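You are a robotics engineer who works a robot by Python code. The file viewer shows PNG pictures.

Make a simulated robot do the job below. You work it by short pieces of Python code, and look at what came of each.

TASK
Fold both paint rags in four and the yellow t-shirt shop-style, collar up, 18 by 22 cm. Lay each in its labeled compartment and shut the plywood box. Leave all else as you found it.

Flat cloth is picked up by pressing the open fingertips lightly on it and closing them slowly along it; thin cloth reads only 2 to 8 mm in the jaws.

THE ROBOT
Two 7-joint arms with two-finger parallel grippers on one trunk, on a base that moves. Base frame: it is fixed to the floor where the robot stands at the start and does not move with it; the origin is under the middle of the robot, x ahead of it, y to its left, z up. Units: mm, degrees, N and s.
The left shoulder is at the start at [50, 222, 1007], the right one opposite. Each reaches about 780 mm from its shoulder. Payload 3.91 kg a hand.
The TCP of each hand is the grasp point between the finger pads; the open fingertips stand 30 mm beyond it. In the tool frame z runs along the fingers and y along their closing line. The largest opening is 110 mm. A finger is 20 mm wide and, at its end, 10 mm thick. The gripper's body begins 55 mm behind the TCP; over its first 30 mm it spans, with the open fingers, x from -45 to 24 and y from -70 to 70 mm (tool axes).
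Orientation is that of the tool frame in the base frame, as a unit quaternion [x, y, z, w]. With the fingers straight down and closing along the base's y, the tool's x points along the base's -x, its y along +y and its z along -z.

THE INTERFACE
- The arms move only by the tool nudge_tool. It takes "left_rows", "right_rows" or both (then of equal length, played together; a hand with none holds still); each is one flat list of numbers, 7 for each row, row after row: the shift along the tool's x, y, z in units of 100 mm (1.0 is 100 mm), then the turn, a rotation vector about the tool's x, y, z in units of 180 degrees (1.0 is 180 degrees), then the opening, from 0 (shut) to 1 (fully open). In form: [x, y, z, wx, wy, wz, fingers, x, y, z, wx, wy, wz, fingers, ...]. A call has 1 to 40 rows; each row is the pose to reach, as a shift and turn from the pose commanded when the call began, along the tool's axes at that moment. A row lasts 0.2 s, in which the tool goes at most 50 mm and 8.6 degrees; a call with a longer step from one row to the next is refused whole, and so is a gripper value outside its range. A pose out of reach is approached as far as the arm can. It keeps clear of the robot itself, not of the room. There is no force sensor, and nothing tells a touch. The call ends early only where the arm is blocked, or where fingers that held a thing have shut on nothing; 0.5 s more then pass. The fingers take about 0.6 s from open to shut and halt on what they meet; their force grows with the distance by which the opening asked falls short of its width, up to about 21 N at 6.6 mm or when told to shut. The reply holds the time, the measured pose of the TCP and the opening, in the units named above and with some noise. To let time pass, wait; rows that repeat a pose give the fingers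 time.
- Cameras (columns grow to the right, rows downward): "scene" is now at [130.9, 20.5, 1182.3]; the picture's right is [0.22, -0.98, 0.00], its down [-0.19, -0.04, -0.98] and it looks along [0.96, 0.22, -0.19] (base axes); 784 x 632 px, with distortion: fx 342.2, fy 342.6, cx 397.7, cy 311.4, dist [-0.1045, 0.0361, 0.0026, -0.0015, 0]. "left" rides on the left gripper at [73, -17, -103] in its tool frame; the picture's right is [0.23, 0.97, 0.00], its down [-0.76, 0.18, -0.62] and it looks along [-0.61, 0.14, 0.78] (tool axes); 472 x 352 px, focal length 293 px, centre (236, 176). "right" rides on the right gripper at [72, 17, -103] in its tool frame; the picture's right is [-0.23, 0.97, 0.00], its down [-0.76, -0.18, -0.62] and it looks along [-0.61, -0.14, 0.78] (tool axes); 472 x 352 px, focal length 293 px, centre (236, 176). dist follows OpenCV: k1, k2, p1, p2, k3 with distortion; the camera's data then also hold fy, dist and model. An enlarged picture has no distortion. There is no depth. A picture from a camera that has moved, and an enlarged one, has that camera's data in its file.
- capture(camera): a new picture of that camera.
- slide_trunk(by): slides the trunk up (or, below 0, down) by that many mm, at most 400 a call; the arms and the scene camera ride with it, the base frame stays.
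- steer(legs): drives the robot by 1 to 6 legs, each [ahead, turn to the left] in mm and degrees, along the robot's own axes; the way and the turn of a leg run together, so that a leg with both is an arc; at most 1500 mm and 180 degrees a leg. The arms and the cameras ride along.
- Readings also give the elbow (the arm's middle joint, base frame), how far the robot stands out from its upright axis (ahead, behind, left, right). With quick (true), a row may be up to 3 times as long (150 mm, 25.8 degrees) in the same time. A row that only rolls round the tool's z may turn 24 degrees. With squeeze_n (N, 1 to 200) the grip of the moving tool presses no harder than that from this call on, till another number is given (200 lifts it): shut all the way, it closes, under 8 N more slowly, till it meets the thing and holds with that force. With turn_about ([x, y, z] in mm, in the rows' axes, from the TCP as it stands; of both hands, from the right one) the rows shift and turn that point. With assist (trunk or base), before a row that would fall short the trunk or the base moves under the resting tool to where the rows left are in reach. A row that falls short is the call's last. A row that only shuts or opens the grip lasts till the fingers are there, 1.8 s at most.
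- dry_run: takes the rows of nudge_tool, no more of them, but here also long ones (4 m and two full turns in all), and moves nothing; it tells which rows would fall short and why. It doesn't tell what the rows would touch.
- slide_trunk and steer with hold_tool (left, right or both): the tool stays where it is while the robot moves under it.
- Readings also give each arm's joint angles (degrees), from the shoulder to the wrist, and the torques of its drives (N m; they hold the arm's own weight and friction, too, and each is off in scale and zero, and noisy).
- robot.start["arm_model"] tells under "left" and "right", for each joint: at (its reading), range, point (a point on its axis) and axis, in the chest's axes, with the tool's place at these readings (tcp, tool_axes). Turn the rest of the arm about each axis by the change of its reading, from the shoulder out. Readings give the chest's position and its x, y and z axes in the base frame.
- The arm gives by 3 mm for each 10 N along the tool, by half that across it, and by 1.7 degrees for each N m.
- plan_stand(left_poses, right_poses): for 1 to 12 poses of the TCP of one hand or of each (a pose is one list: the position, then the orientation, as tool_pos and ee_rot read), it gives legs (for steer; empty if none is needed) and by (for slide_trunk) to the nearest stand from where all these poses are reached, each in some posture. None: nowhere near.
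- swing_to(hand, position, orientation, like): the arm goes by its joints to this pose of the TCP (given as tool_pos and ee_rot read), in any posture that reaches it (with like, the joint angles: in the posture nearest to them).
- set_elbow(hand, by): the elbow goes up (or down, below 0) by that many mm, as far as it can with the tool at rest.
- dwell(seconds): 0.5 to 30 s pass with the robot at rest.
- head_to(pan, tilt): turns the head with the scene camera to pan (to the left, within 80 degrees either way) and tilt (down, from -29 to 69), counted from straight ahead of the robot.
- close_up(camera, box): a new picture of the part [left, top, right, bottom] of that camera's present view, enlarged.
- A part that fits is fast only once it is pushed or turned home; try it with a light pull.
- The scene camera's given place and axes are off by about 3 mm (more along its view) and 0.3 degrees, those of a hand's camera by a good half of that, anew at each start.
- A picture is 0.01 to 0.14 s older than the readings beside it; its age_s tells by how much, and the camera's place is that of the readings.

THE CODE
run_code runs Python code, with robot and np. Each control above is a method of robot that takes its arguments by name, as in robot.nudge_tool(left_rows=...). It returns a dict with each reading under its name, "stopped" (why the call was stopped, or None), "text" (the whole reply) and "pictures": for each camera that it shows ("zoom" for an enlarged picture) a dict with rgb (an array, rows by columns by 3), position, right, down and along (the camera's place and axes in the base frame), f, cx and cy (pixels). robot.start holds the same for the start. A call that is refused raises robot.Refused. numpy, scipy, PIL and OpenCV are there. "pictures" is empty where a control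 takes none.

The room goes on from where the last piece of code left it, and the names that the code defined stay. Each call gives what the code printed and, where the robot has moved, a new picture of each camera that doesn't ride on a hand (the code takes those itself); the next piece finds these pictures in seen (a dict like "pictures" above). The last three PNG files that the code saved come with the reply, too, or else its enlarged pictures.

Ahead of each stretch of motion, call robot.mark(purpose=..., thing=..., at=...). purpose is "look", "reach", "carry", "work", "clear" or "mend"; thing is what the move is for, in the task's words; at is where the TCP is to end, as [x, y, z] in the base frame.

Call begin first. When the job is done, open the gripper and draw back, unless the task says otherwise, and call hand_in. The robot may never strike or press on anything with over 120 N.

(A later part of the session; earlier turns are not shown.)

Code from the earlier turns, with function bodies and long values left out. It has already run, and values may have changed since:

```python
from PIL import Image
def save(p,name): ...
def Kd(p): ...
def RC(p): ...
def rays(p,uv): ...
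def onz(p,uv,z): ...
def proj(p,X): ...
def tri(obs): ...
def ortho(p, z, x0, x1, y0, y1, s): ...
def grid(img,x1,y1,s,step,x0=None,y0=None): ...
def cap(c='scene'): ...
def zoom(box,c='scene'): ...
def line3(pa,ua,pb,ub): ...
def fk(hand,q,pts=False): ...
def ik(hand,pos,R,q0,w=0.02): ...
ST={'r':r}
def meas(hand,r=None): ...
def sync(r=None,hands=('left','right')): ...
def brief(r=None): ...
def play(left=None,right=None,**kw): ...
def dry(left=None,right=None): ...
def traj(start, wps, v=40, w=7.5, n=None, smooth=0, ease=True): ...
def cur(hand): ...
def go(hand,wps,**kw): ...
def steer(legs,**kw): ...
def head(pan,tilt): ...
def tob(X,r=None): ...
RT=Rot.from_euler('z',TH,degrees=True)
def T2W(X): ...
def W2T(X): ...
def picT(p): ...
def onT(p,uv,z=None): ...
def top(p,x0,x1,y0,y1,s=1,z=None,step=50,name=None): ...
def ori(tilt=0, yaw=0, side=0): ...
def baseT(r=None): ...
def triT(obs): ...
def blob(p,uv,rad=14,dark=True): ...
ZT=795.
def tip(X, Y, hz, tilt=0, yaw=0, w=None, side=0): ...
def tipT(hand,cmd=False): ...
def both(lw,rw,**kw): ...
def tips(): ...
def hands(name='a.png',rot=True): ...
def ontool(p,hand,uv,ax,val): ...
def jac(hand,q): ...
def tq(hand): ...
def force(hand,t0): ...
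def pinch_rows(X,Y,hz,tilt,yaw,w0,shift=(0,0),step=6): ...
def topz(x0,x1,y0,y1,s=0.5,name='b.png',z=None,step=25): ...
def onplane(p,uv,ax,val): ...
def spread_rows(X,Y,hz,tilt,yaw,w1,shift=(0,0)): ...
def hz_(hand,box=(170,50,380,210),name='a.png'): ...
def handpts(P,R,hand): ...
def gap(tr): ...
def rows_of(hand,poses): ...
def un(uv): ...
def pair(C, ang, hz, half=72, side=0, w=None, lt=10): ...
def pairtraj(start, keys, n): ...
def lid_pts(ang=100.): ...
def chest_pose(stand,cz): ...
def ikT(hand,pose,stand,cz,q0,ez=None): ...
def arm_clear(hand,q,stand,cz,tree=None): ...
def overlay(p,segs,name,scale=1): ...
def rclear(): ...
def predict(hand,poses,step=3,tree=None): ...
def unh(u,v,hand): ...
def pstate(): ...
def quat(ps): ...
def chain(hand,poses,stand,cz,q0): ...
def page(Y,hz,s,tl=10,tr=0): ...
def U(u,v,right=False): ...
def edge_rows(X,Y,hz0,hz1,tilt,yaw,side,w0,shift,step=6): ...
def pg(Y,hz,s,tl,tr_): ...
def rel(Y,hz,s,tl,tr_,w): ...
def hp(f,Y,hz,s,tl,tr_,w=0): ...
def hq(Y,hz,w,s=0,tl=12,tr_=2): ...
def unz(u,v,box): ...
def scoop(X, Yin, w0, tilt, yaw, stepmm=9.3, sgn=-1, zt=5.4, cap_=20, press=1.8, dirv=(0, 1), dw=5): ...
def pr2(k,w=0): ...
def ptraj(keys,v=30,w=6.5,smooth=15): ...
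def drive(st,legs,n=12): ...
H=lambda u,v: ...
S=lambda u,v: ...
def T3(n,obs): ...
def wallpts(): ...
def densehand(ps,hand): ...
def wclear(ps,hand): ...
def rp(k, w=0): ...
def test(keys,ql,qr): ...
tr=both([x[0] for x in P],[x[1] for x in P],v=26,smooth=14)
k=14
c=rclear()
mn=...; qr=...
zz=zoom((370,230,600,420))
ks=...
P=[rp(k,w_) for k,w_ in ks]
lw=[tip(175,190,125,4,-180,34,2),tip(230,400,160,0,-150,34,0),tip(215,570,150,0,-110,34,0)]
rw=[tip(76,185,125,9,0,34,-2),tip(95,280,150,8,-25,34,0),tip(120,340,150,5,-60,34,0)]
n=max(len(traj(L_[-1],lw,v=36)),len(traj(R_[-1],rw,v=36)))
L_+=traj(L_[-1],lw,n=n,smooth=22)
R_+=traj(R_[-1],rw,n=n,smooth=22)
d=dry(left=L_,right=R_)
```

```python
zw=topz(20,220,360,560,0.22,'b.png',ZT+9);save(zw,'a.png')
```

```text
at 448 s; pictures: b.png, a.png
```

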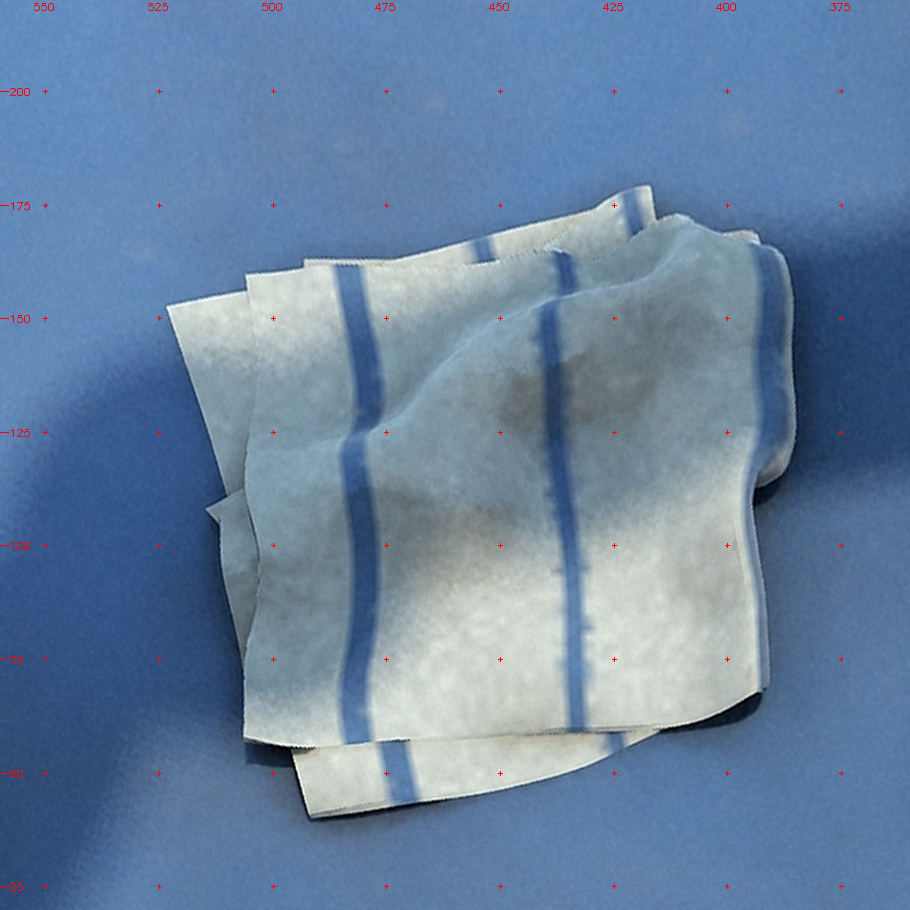

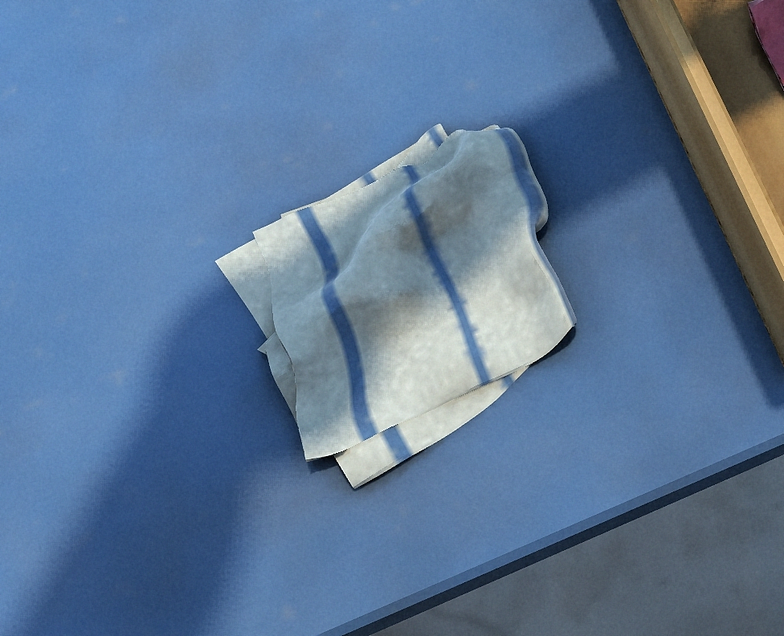

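```python
ks=[((123,163,0,20,47,-5,5,9),0),((123,158,0,19,47,-4,5,9),15),((123,151,0,19,47,-3,5,9),26),((123,148,0,22,47,-3,5,9),32),((123,148,0,40,47,-3,5,9),34),((123,152,0,72,47,-3,5,9),34)]
P=[rp(k,w_) for k,w_ in ks];L_=[x[0] for x in P];R_=[x[1] for x in P]
lw=[tip(178,185,120,4,-180,32,2),tip(170,310,135,2,-160,28,0),tip(128,375,130,0,-120,24,0)]
rw=[tip(76,170,125,9,0,34,-2),tip(72,190,145,8,-5,30,0),tip(85,200,150,4,-20,28,0)]
n=max(len(traj(L_[-1],lw,v=36)),len(traj(R_[-1],rw,v=36)))
L_+=traj(L_[-1],lw,n=n,smooth=18);R_+=traj(R_[-1],rw,n=n,smooth=18)
d=dry(left=L_,right=R_);print(d,gap(dict(left=L_,right=R_)));predict('right',R_,3);print(min(wclear(x,'right') for x in R_),min(wclear(x,'left') for x in L_))
assert 'every row' in d
robot.mark(purpose='clear',thing='pink paint rag',at=[float(v) for v in R_[-1][0]])
play(left=L_,right=R_);tips();print(rclear())
qr=np.array(ST['r']['right_joint angles']);st=baseT()
for dh in range(0,30,4): print(dh,*arm_clear('right',qr,(st[0],st[1],st[2]+dh),ST['r']['chest position'][2]))
```

```text
every row is in reach [26. 26. 26. 26. 26. 26. 29. 35. 34. 30. 33. 39. 38. 37. 40. 48. 60. 65.]
[ 71. 166. 846.] 0 [  89.   38. -126.  115. -121.   58. -113.] [60. 40. 39. 81.] [ -93.  -17. 1193.]
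[ 71. 150. 848.] 0 [  90.   42. -127.  114. -119.   55. -118.] [77. 57. 39. 64.] [-109.  -27. 1197.]
[ 71. 156. 905.] 0 [  97.   44. -124.  121. -111.   60. -120.] [100.  80.  48.  80.] [-120.  -33. 1228.]
[ 71. 173. 947.] 0 [ 102.   44. -120.  124. -105.   64. -119.] [112.  92.  63. 103.] [-121.  -31. 1248.]
[ 71. 191. 969.] 0 [ 104.   42. -117.  125.  -98.   67. -111.] [111.  91.  73. 120.] [-112.  -25. 1258.]
[ 79. 198. 974.] 0 [ 104.   39. -115.  121.  -94.   69. -104.] [102.  82.  73. 123.] [ -98.  -16. 1260.]
[ 83. 201. 975.] 0 [ 104.   37. -115.  120.  -93.   70. -101.] [ 98.  78.  73. 124.] [ -93.  -13. 1261.]
27 40
t 451.8 l [127.8 375.5 129.8] d [-0.2  0.5 -0.2] w 25.5 | r [ 84.5 199.9 149.7] d [-0.5 -0.1 -0.3] w 29.2
(array([ 93.,  73.,  69., 124.]), array([ -94.,  -15., 1252.]))
0 [ 93.  73.  69. 124.] [ -94.  -15. 1252.]
4 [ 72.  52.  63. 147.] [ -61.   -5. 1252.]
8 [ 58.  38.  60. 171.] [ -29.    7. 1252.]
12 [ 54.  34.  61. 196.] [   2.   21. 1252.]
16 [ 60.  40.  67. 223.] [  32.   37. 1252.]
20 [ 69.  49.  76. 249.] [  60.   55. 1252.]
24 [ 82.  62.  89. 273.] [  88.   75. 1252.]
28 [ 97.  77. 104. 298.] [ 114.   97. 1252.]
at 452 s; pictures: scene
```

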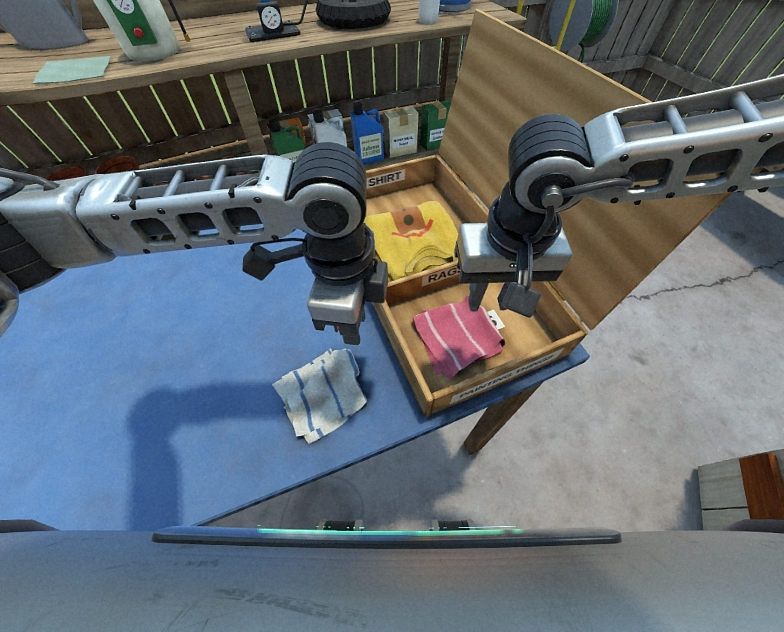

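```python
zp=topz(20,230,90,320,0.3,'c.png',ZT+17)
robot.mark(purpose='mend',thing='white paint rag',at=[float(v) for v in tip(135,518,6)[0]])
r=steer([[0,27]]);print(r['stopped'],baseT());tips()
tr=both([tip(136,524,45,0,-90,24,0)],[tip(200,370,140,0,-10,28,0)],v=26)
d=dry(**tr);print(d,gap(tr));assert 'every row' in d
play(**tr);tips()
a=cap('left');zl=hz_('left',(130,20,330,170),'a.png')
im=ortho(picT(zl),ZT+7,80,190,460,550,0.125);Image.fromarray(grid(im,190,550,0.125,10)).save('b.png')
```

```text
t 453.7 stopped None base [1106.3, 569.9, -79.7] chest z 1208.4 out [420.0, 290.0, 400.0, 460.0]
  left [1220.7  234.9  954.6] err [0. 0. 0.] z [-0.0, 0.0, -1.0] y [0.05, -1.0, -0.0] w 25.5 q [74.0, 27.0, -86.0, 115.0, 76.0, -93.0, -11.0] el [1496.0, 321.0, 1134.0]
  right [1049.3  178.5  974.4] err [0. 0. 0.] z [0.02, -0.07, -1.0] y [0.97, 0.22, 0.0] w 29.2 q [102.0, 38.0, -113.0, 120.0, -93.0, 71.0, -102.0] el [771.0, 213.0, 1252.0]
None [-216.7  459.3    4.6]
t 453.7 l [127.9 539.8 129.6] d [0. 0. 0.] w 25.5 | r [169.2 364.1 149.5] d [0. 0. 0.] w 29.2
every row is in reach [66. 62. 58. 62. 65.]
t 455.1 l [136.2 523.7  45.2] d [ 0.2 -0.3  0.2] w 25.5 | r [200.4 370.2 140. ] d [0.4 0.2 0. ] w 29.2
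at 455 s; pictures: scene, c.png, a.png, b.png
```

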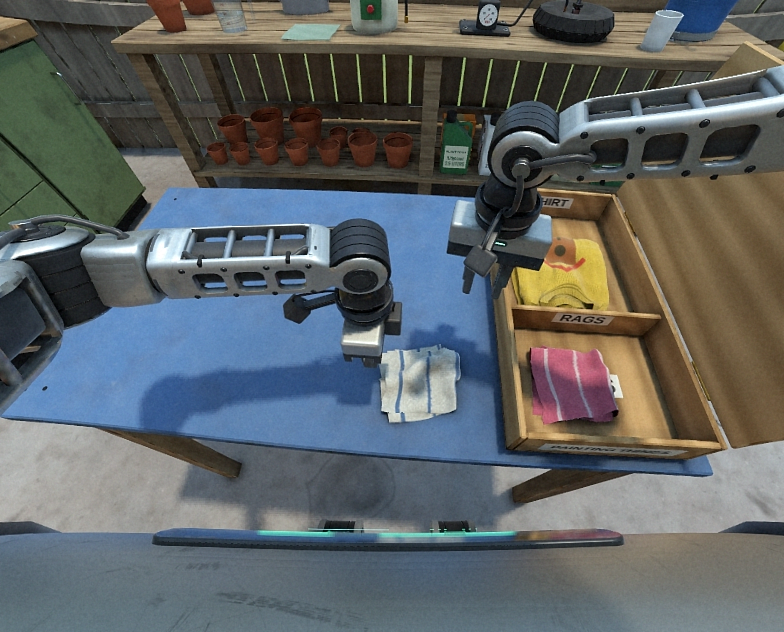

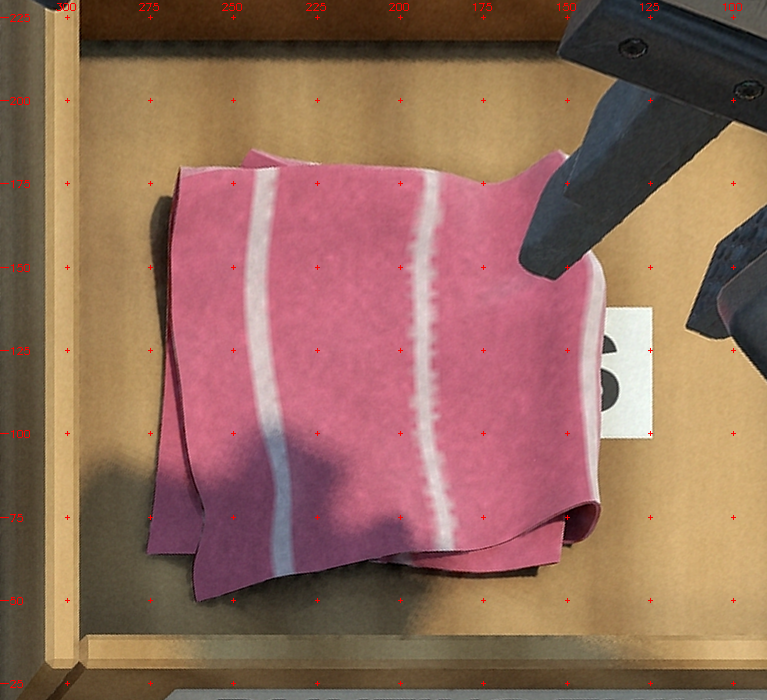

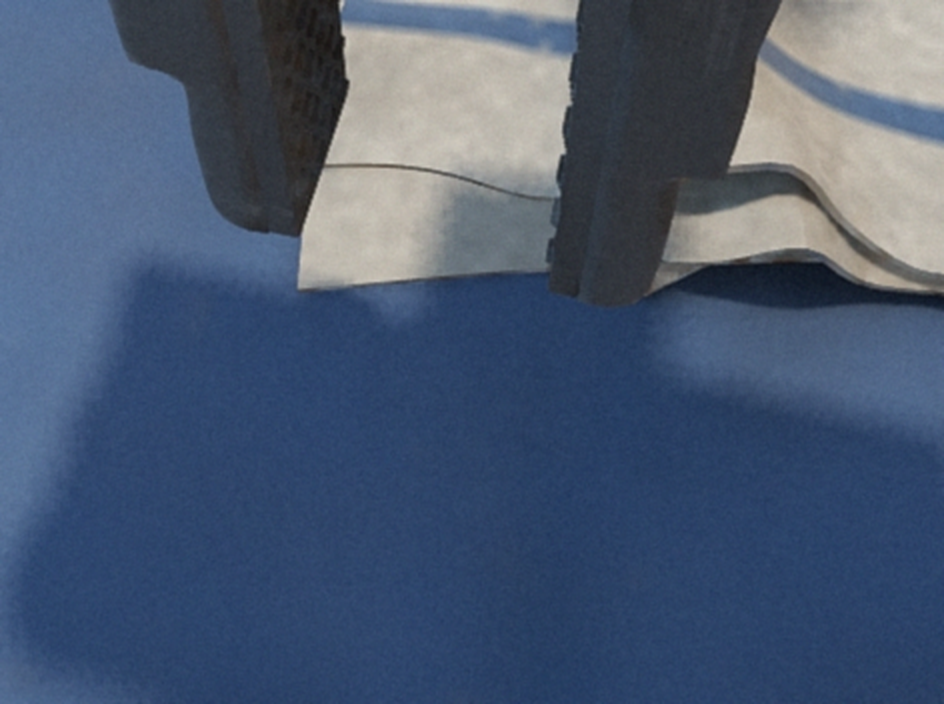

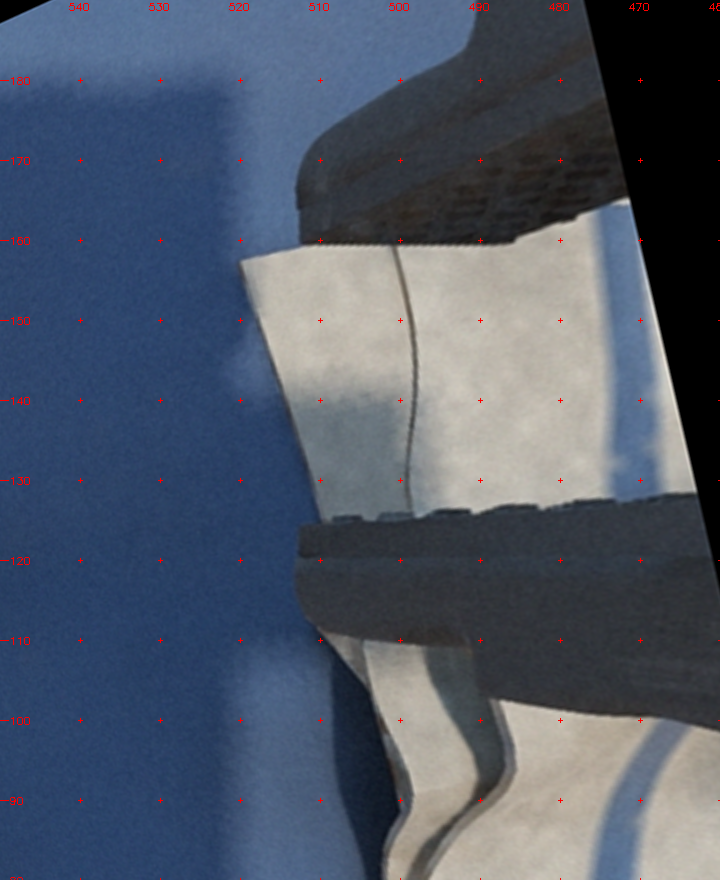

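```python
L_=traj(cur('left'),[tip(137,513.5,20,0,-88,24,0),tip(137,513,4.6,0,-88,24,0)],v=12,smooth=3)+edge_rows(137,513,4.6,4.6,0,-88,0,24,(-9,0),step=4)
play(left=L_);tips()
if ST['r']['left_gripper_width']>0.6:
    L_=traj(cur('left'),[tip(124,518,45,0,-85,0,0),tip(105,560,105,3,-62,0,0),tip(100,600,125,5,-45,0,0)],v=24,smooth=12)
    d=dry(left=L_);print(d);assert 'every row' in d
    play(left=L_);tips()
a,b=hands('a.png');zw=topz(0,260,350,650,0.35,'b.png',ZT+8)
```

```text
t 457.4 l [128.7 512.2   6.9] d [ 0.7 -0.8  2.3] w 0.0 | r [199.8 370.2 140.1] d [-0.2  0.2  0.1] w 29.2
at 457 s; pictures: scene, a.png, b.png
```

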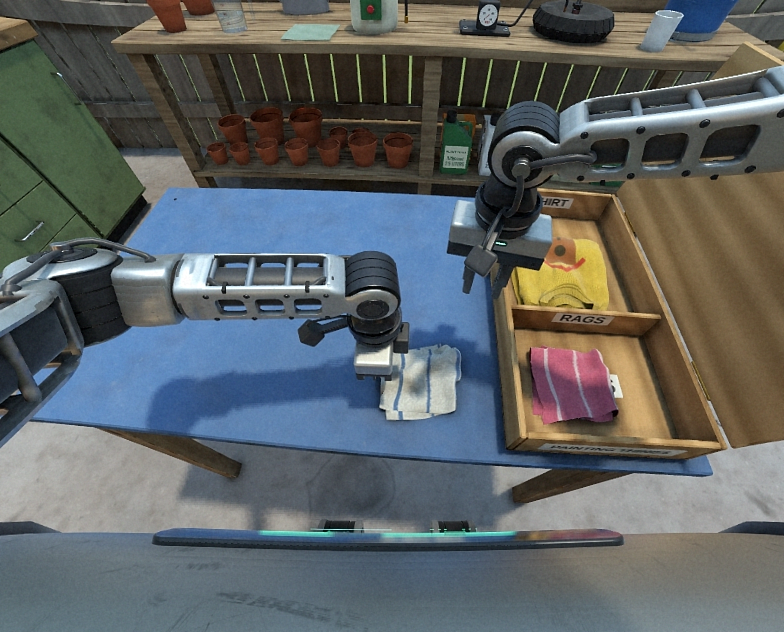

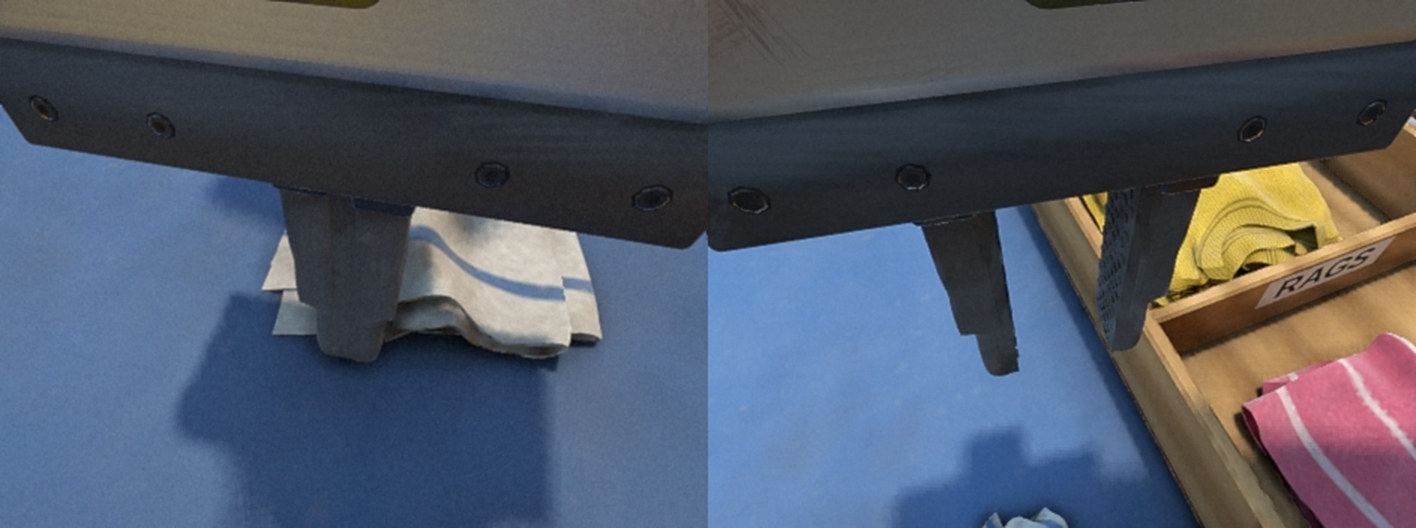

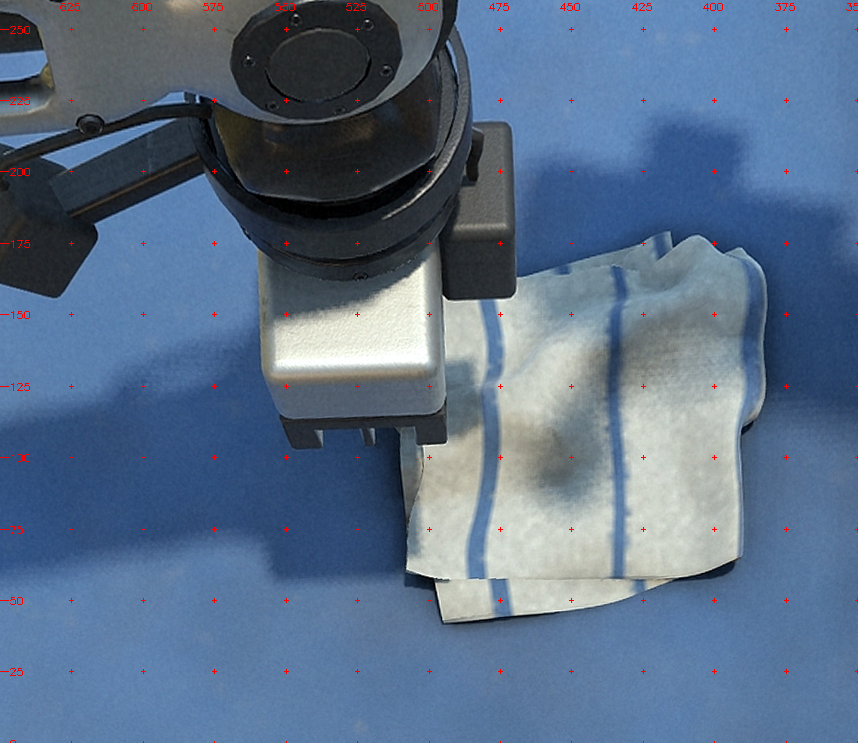

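```python
zl=hz_('left',(170,70,330,190),'a.png')
im=ortho(picT(zl),ZT+7,80,190,460,550,0.125);Image.fromarray(grid(im,190,550,0.125,10)).save('b.png')
print(ST['r']['left_ee_rot'],(RT.inv()*meas('left')[1]).apply([0,0,1]).round(3))
```

```text
[0.998, 0.067, -0.002, 0.0] [-0. -0. -1.]
at 457 s; pictures: a.png, b.png
```

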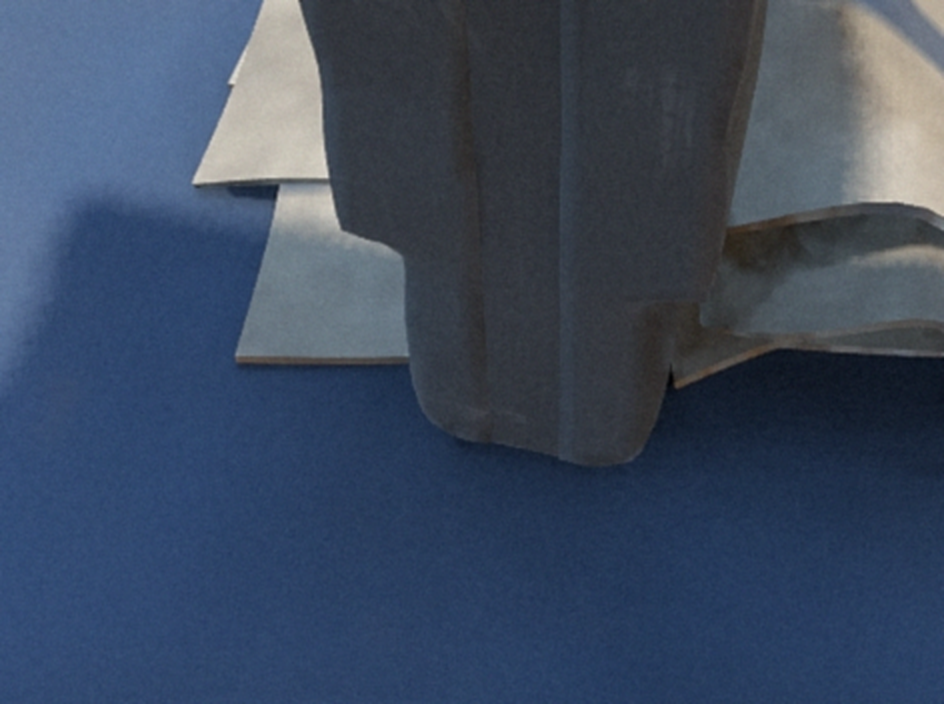

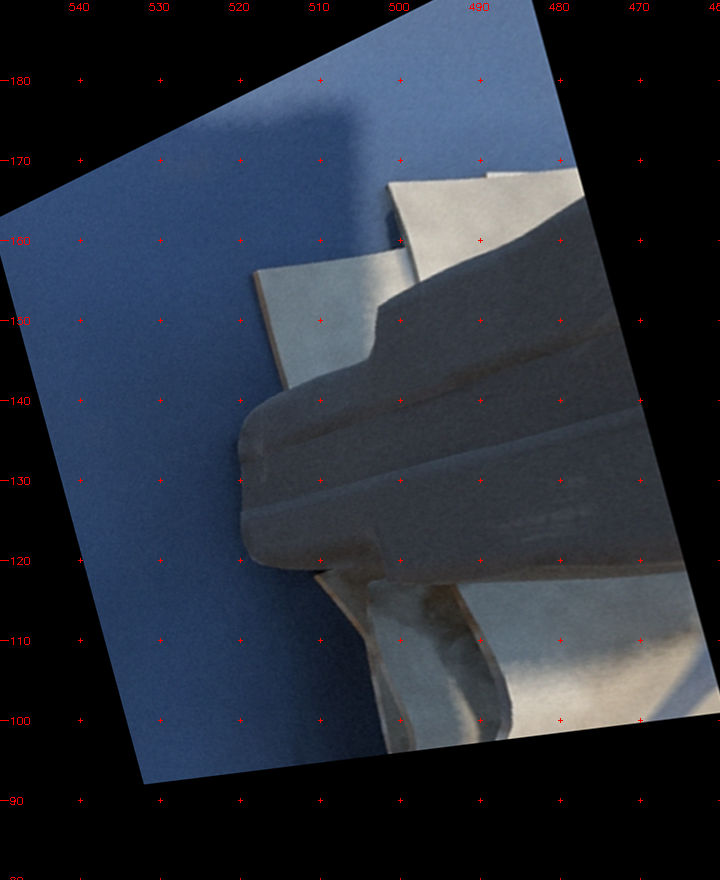

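```python
L_=[tip(129,513,13,0,-88,0,0),tip(133,513.5,17,0,-88,16,-2),tip(137,514,16,0,-88,22,-3),tip(137,514,9,0,-88,22,-3),tip(137,514,4.6,0,-88,22,-3),tip(137,514,4.6,0,-88,22,-3)]
L_+=[tip(135,514,4.5,0,-88,17,-4),tip(133,514,4.4,0,-88,13,-5),tip(129,514,4.3,0,-88,0,-6),tip(129,514,4.3,0,-88,0,-6)]
play(left=L_);tips()
zl=hz_('left',(170,70,330,190),'c.png')
if ST['r']['left_gripper_width']>0.6:
    L_=traj(cur('left'),[tip(124,518,45,0,-85,0,-3),tip(105,560,105,3,-62,0,0),tip(100,600,125,5,-45,0,0)],v=24,smooth=12)
    d=dry(left=L_);print(d);assert 'every row' in d
    play(left=L_);tips()
a,b=hands('a.png');zw=topz(0,260,350,650,0.35,'b.png',ZT+8)
```

```text
t 459.8 l [130.8 513.6   7.1] d [ 1.8 -0.4  2.8] w 0.0 | r [199.9 370.2 140.1] d [-0.1  0.2  0.1] w 29.2
at 460 s; pictures: scene, c.png, a.png, b.png
```

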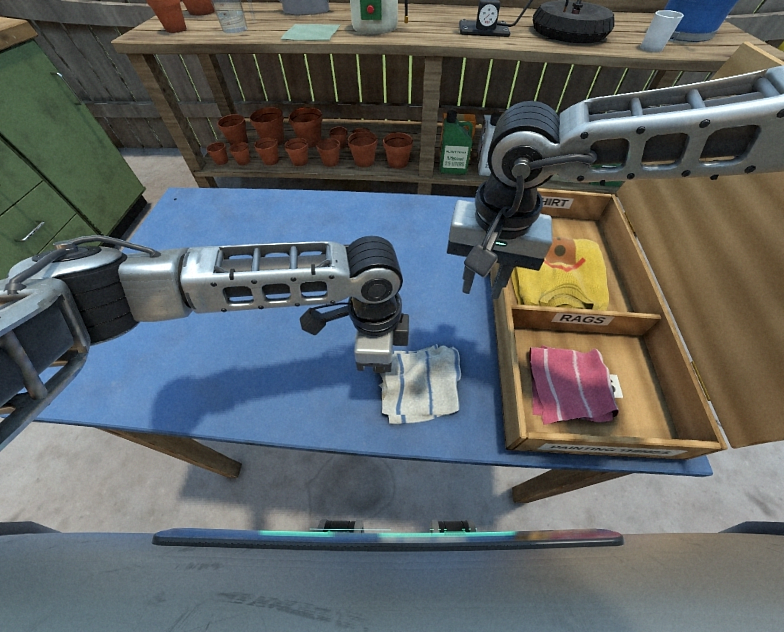

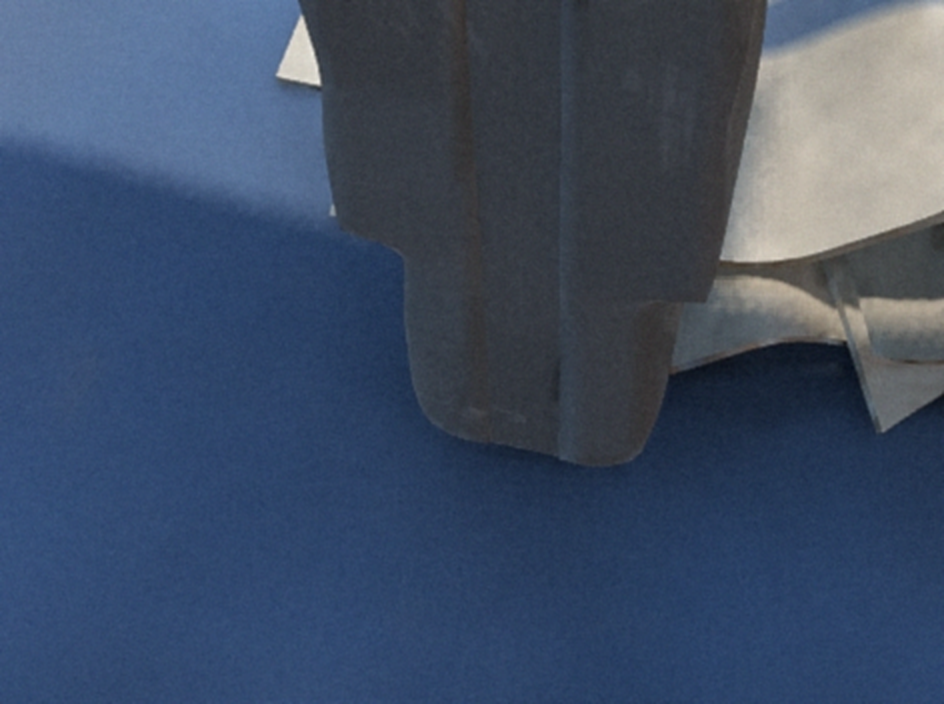

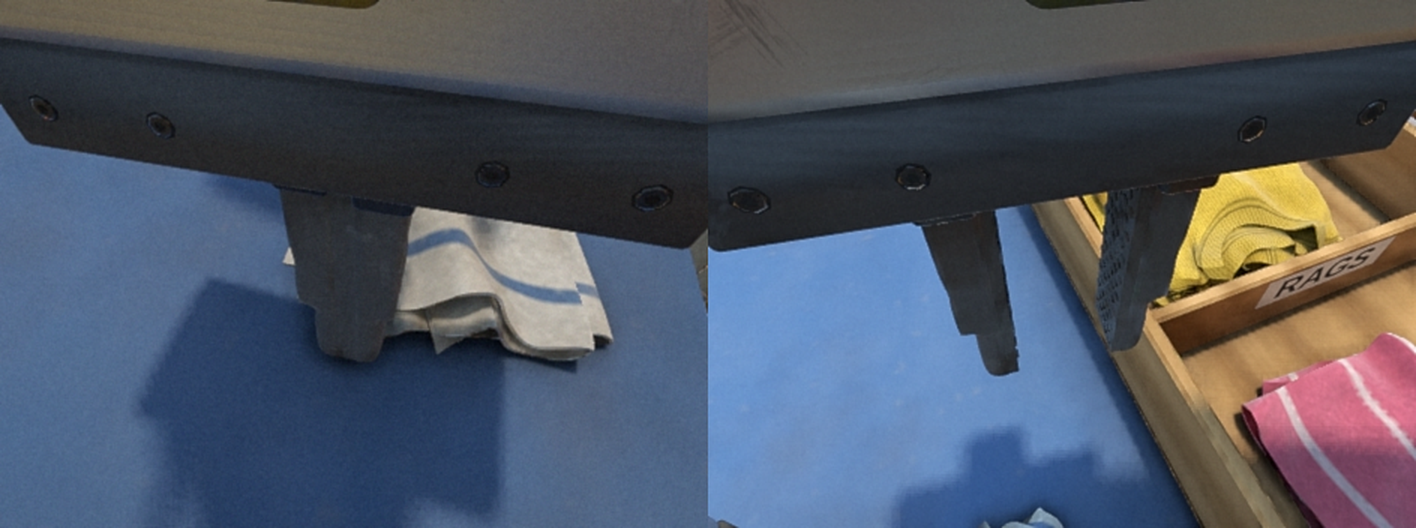

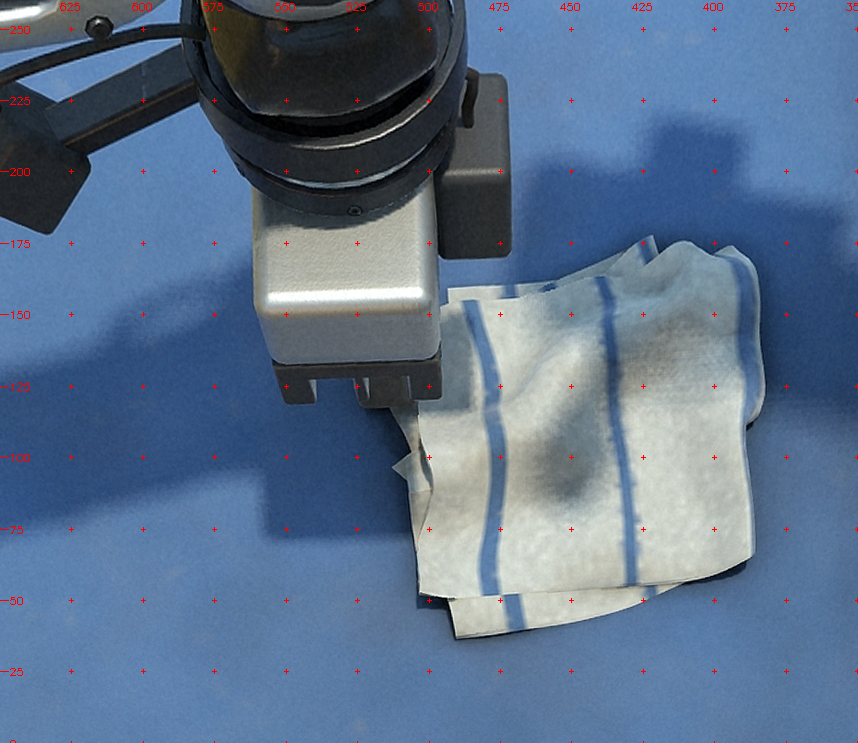

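```python
R_=traj(cur('right'),[tip(150,390,70,0,0,0,0),tip(140,392,22,0,0,0,0),tip(140,392,5.8,0,0,0,0)],v=24,smooth=8)
L_=[cur('left')]*len(R_)
L_+=traj(cur('left'),[tip(130,530,4.6,0,-88,0,-5),tip(128,562,4.6,0,-88,0,-5)],v=8,ease=False)
L_+=traj(L_[-1],[tip(128,563,22,0,-85,0,-3),tip(122,560,48,0,-60,30,0)],v=14,smooth=5)
R_+=[R_[-1]]*(len(L_)-len(R_))
d=dry(left=L_,right=R_);print(d,gap(dict(left=L_,right=R_)),min(wclear(x,'right') for x in R_));assert 'every row' in d
robot.mark(purpose='mend',thing='white paint rag',at=[float(v) for v in tip(128,562,4.6)[0]])
play(left=L_,right=R_);tips()
a,b=hands('a.png');zl=cap('left')
im=ortho(picT(zl),ZT+7,40,200,460,600,0.2);Image.fromarray(grid(im,200,600,0.2,10)).save('b.png')
```

```text
every row is in reach [45. 34. 30. 27. 20. 18. 18. 17. 23. 30. 37. 44. 51. 58. 65. 65. 64. 60. 56. 49. 46.] 22
t 464.3 l [121.8 561.   48.5] d [-0.2  1.   0.5] w 29.9 | r [140.1 393.1   7.5] d [0.1 1.1 1.7] w 0.0
at 464 s; pictures: scene, a.png, b.png
```

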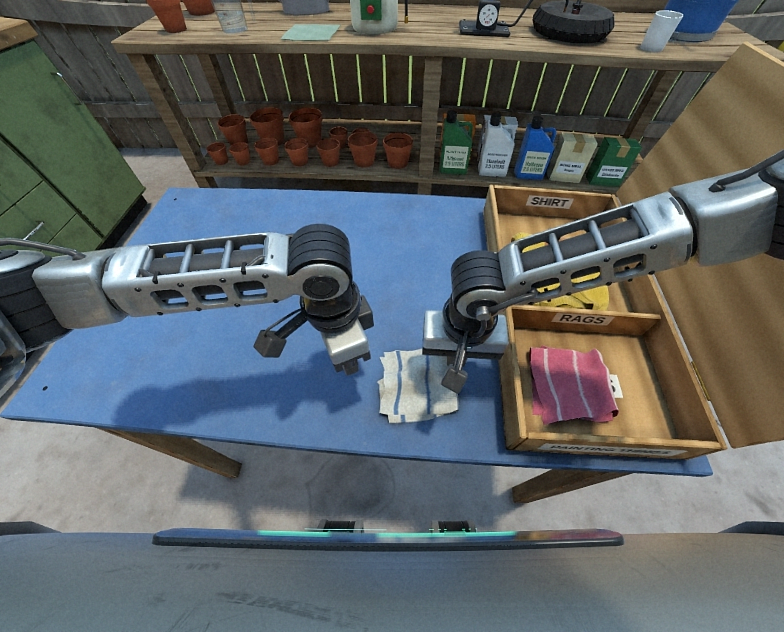

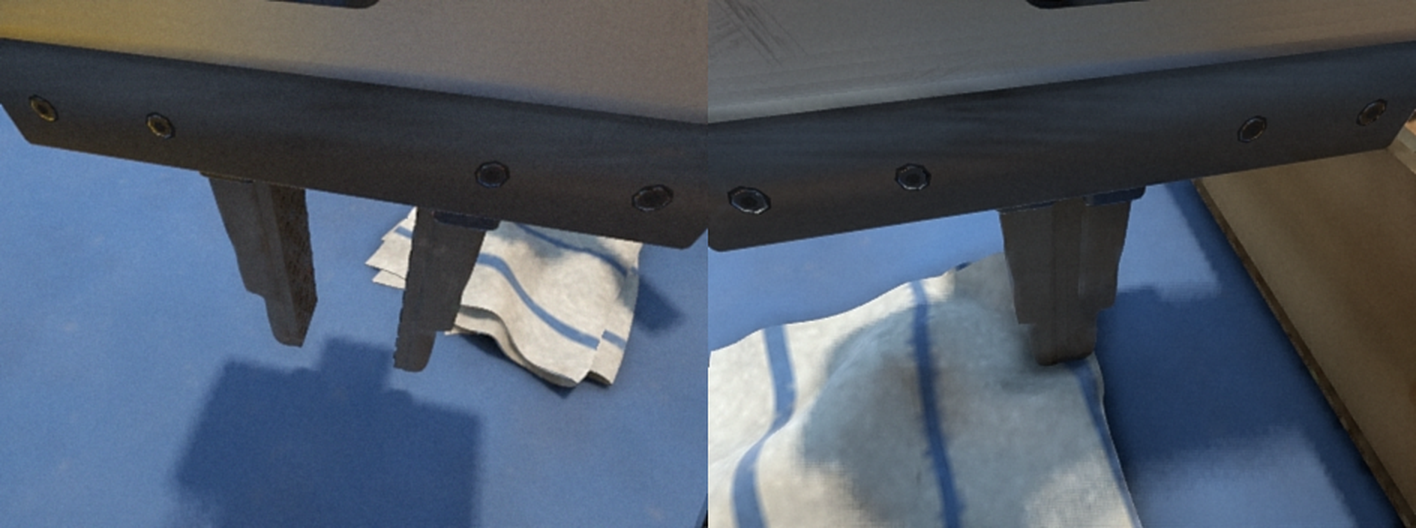

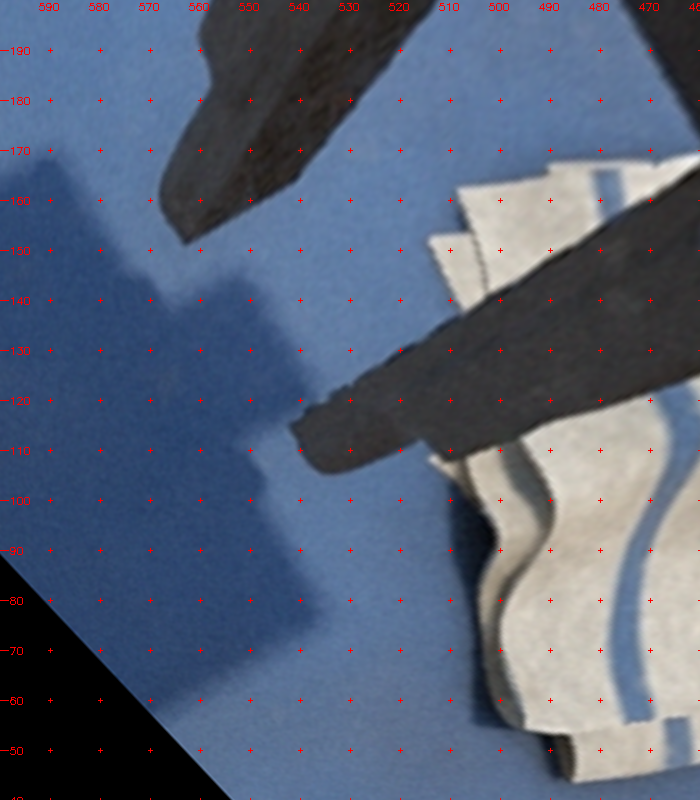

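```python
print(tips())
```

```text
t 464.3 l [121.8 561.   48.5] d [-0.2  1.   0.5] w 29.9 | r [140.1 393.1   7.5] d [0.1 1.1 1.7] w 0.0
None
at 464 s; pictures: none, as the robot has not moved
```

```python
p=cap();Image.fromarray(np.asarray(p['rgb']).astype(np.uint8)).save('c.png')
hands('a.png')
topz(0,260,320,600,s=0.3,name='b.png',z=ZT+9);brief()
```

```text
t 464.3 stopped None base [1106.4, 569.9, -79.7] chest z 1208.6 out [410.0, 290.0, 420.0, 410.0]
  left [1241.1  243.1  873.5] err [0.9 0.2 0.5] z [0.0, 0.0, -1.0] y [0.58, -0.81, 0.0] w 29.9 q [62.0, 31.0, -88.0, 112.0, 63.0, -88.0, 17.0] el [1508.0, 352.0, 1083.0]
  right [1075.8  208.4  832.5] err [1.  0.1 1.7] z [0.0, -0.0, -1.0] y [1.0, 0.1, 0.0] w 0.0 q [84.0, 26.0, -121.0, 108.0, -108.0, 60.0, -88.0] el [827.0, 193.0, 1170.0]
at 464 s; pictures: c.png, a.png, b.png
```

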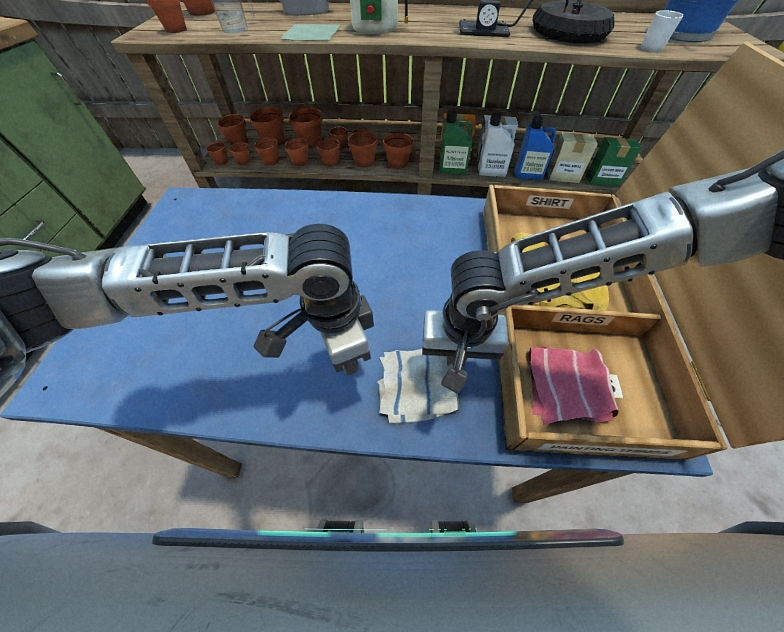

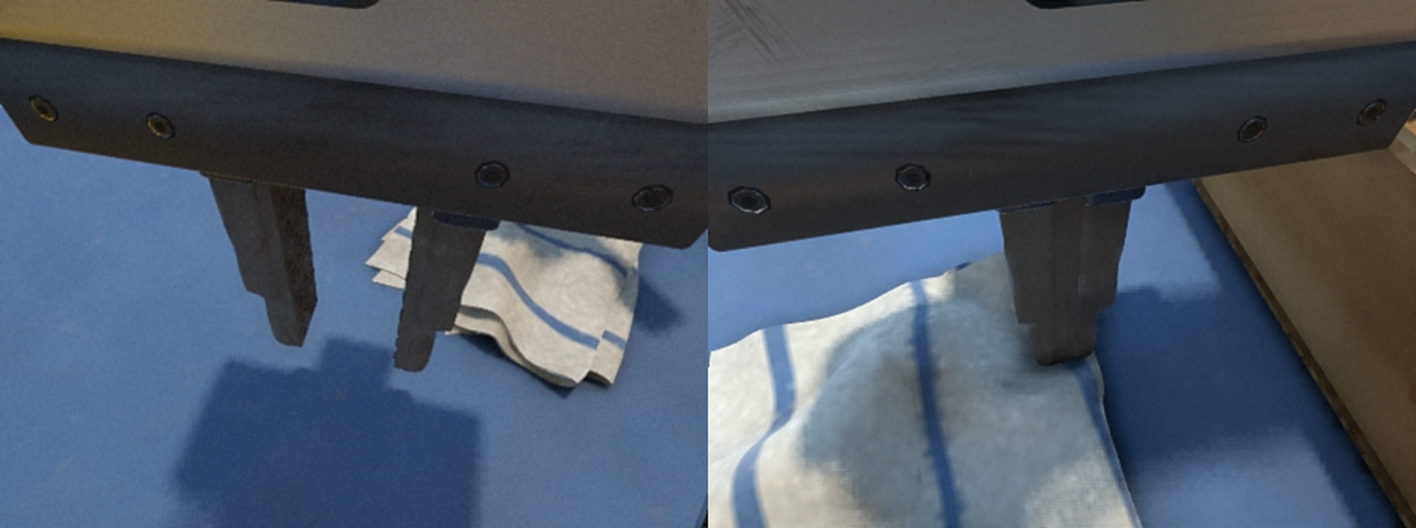

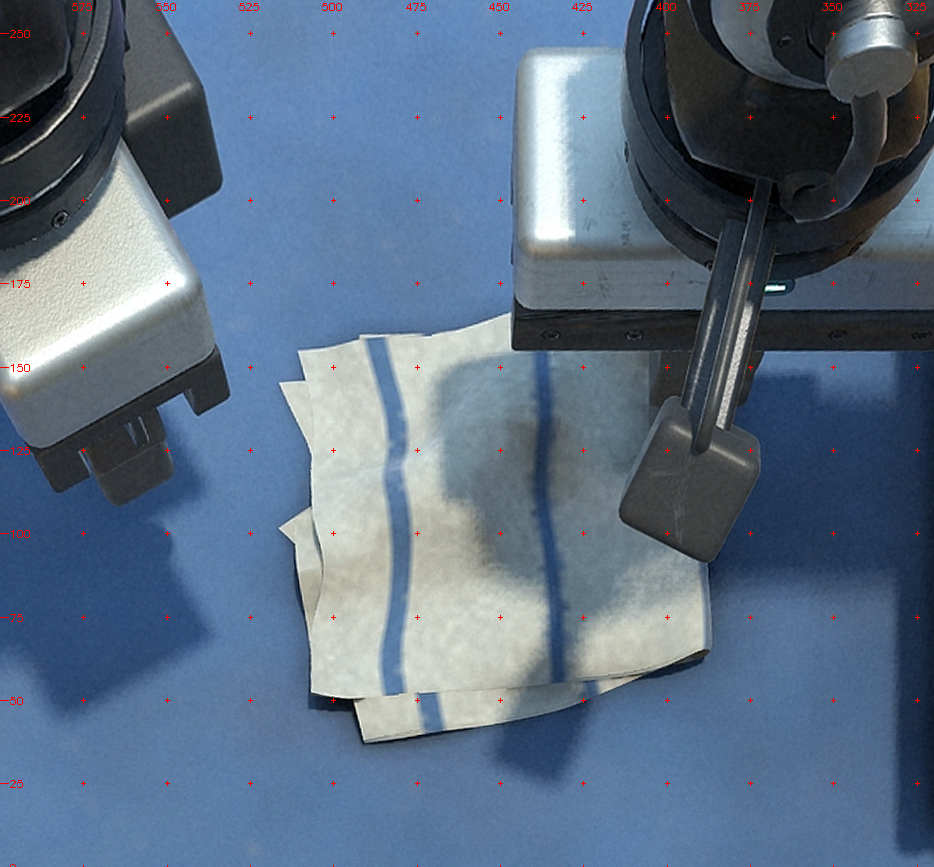

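```python
z1=hz_('left',(30,80,250,240),'a.png')
z2=zoom((360,330,480,440));Image.fromarray(np.asarray(z2['rgb']).astype(np.uint8)).save('b.png')
z3=zoom((500,320,660,450));Image.fromarray(np.asarray(z3['rgb']).astype(np.uint8)).save('c.png')
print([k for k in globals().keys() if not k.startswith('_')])
```

```text
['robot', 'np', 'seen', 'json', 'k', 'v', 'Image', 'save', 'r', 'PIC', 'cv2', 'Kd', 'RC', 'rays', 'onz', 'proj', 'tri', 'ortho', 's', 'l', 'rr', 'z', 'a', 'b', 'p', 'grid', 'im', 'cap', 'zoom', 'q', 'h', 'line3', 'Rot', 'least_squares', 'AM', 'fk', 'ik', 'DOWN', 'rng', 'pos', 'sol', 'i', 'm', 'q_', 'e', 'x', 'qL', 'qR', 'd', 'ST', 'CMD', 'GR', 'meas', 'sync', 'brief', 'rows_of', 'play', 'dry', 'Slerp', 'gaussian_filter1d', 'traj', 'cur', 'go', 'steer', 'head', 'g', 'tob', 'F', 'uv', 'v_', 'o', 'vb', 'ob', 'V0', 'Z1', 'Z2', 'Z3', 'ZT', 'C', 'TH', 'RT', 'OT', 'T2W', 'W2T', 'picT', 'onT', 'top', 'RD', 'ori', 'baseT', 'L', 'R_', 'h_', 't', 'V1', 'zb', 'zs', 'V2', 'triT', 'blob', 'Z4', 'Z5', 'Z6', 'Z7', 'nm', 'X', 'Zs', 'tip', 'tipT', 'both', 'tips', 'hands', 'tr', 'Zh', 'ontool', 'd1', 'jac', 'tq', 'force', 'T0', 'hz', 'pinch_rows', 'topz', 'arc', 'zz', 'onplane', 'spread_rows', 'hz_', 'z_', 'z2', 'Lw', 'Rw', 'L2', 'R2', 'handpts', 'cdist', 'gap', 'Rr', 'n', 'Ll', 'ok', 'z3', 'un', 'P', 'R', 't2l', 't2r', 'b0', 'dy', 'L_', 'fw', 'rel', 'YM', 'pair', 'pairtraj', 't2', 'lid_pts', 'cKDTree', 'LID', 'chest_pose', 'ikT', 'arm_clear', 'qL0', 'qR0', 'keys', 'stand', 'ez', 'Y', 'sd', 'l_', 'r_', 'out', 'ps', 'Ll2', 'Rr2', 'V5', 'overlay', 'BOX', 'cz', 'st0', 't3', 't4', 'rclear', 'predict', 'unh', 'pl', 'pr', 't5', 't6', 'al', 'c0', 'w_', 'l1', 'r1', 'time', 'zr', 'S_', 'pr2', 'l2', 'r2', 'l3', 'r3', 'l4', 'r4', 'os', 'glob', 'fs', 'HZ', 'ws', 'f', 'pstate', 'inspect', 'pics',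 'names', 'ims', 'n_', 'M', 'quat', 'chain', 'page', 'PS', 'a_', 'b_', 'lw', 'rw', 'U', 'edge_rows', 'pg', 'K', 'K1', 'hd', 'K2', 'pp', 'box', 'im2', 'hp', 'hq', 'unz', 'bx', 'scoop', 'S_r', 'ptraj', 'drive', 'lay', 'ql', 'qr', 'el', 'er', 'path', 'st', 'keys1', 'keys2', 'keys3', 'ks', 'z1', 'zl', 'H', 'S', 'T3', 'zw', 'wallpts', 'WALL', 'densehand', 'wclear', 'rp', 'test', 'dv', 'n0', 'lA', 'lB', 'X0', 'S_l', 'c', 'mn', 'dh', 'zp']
at 464 s; pictures: a.png, b.png, c.png
```

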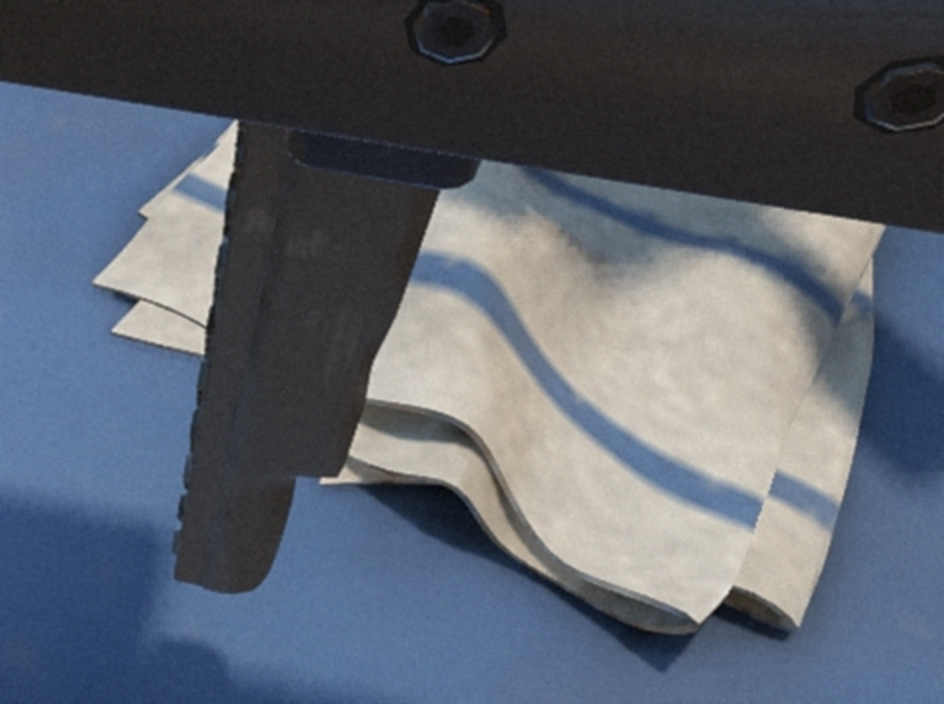

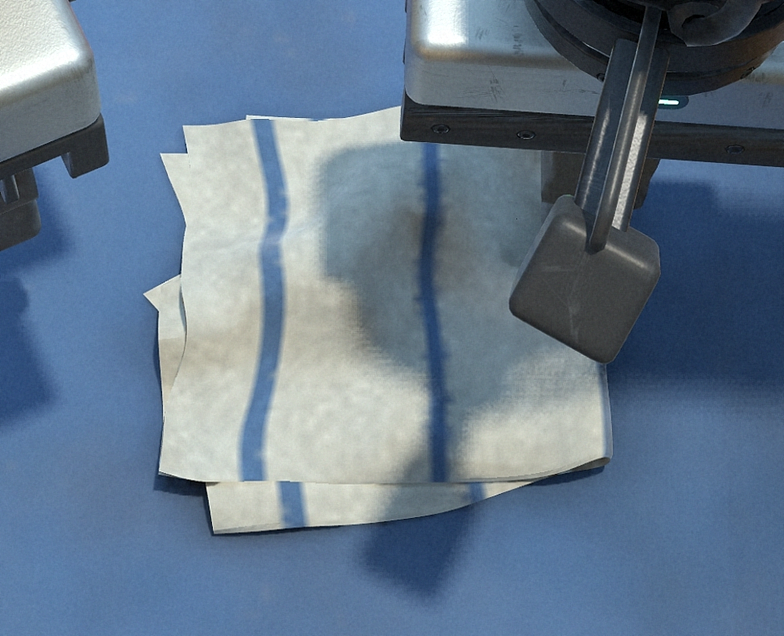

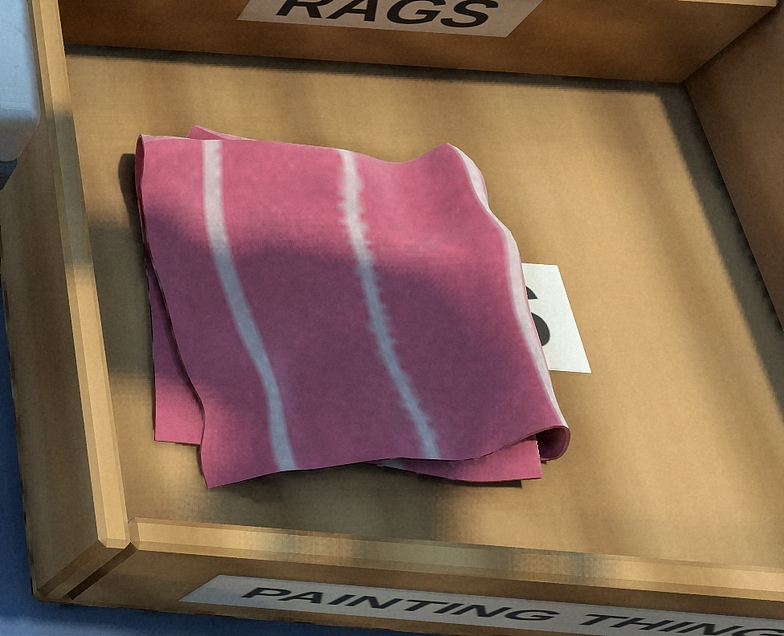

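```python
print(np.asarray(z1['rgb']).shape,np.asarray(z2['rgb']).shape)
```

```text
(352, 472, 3) (636, 784, 3)
at 464 s; pictures: none, as the robot has not moved
```

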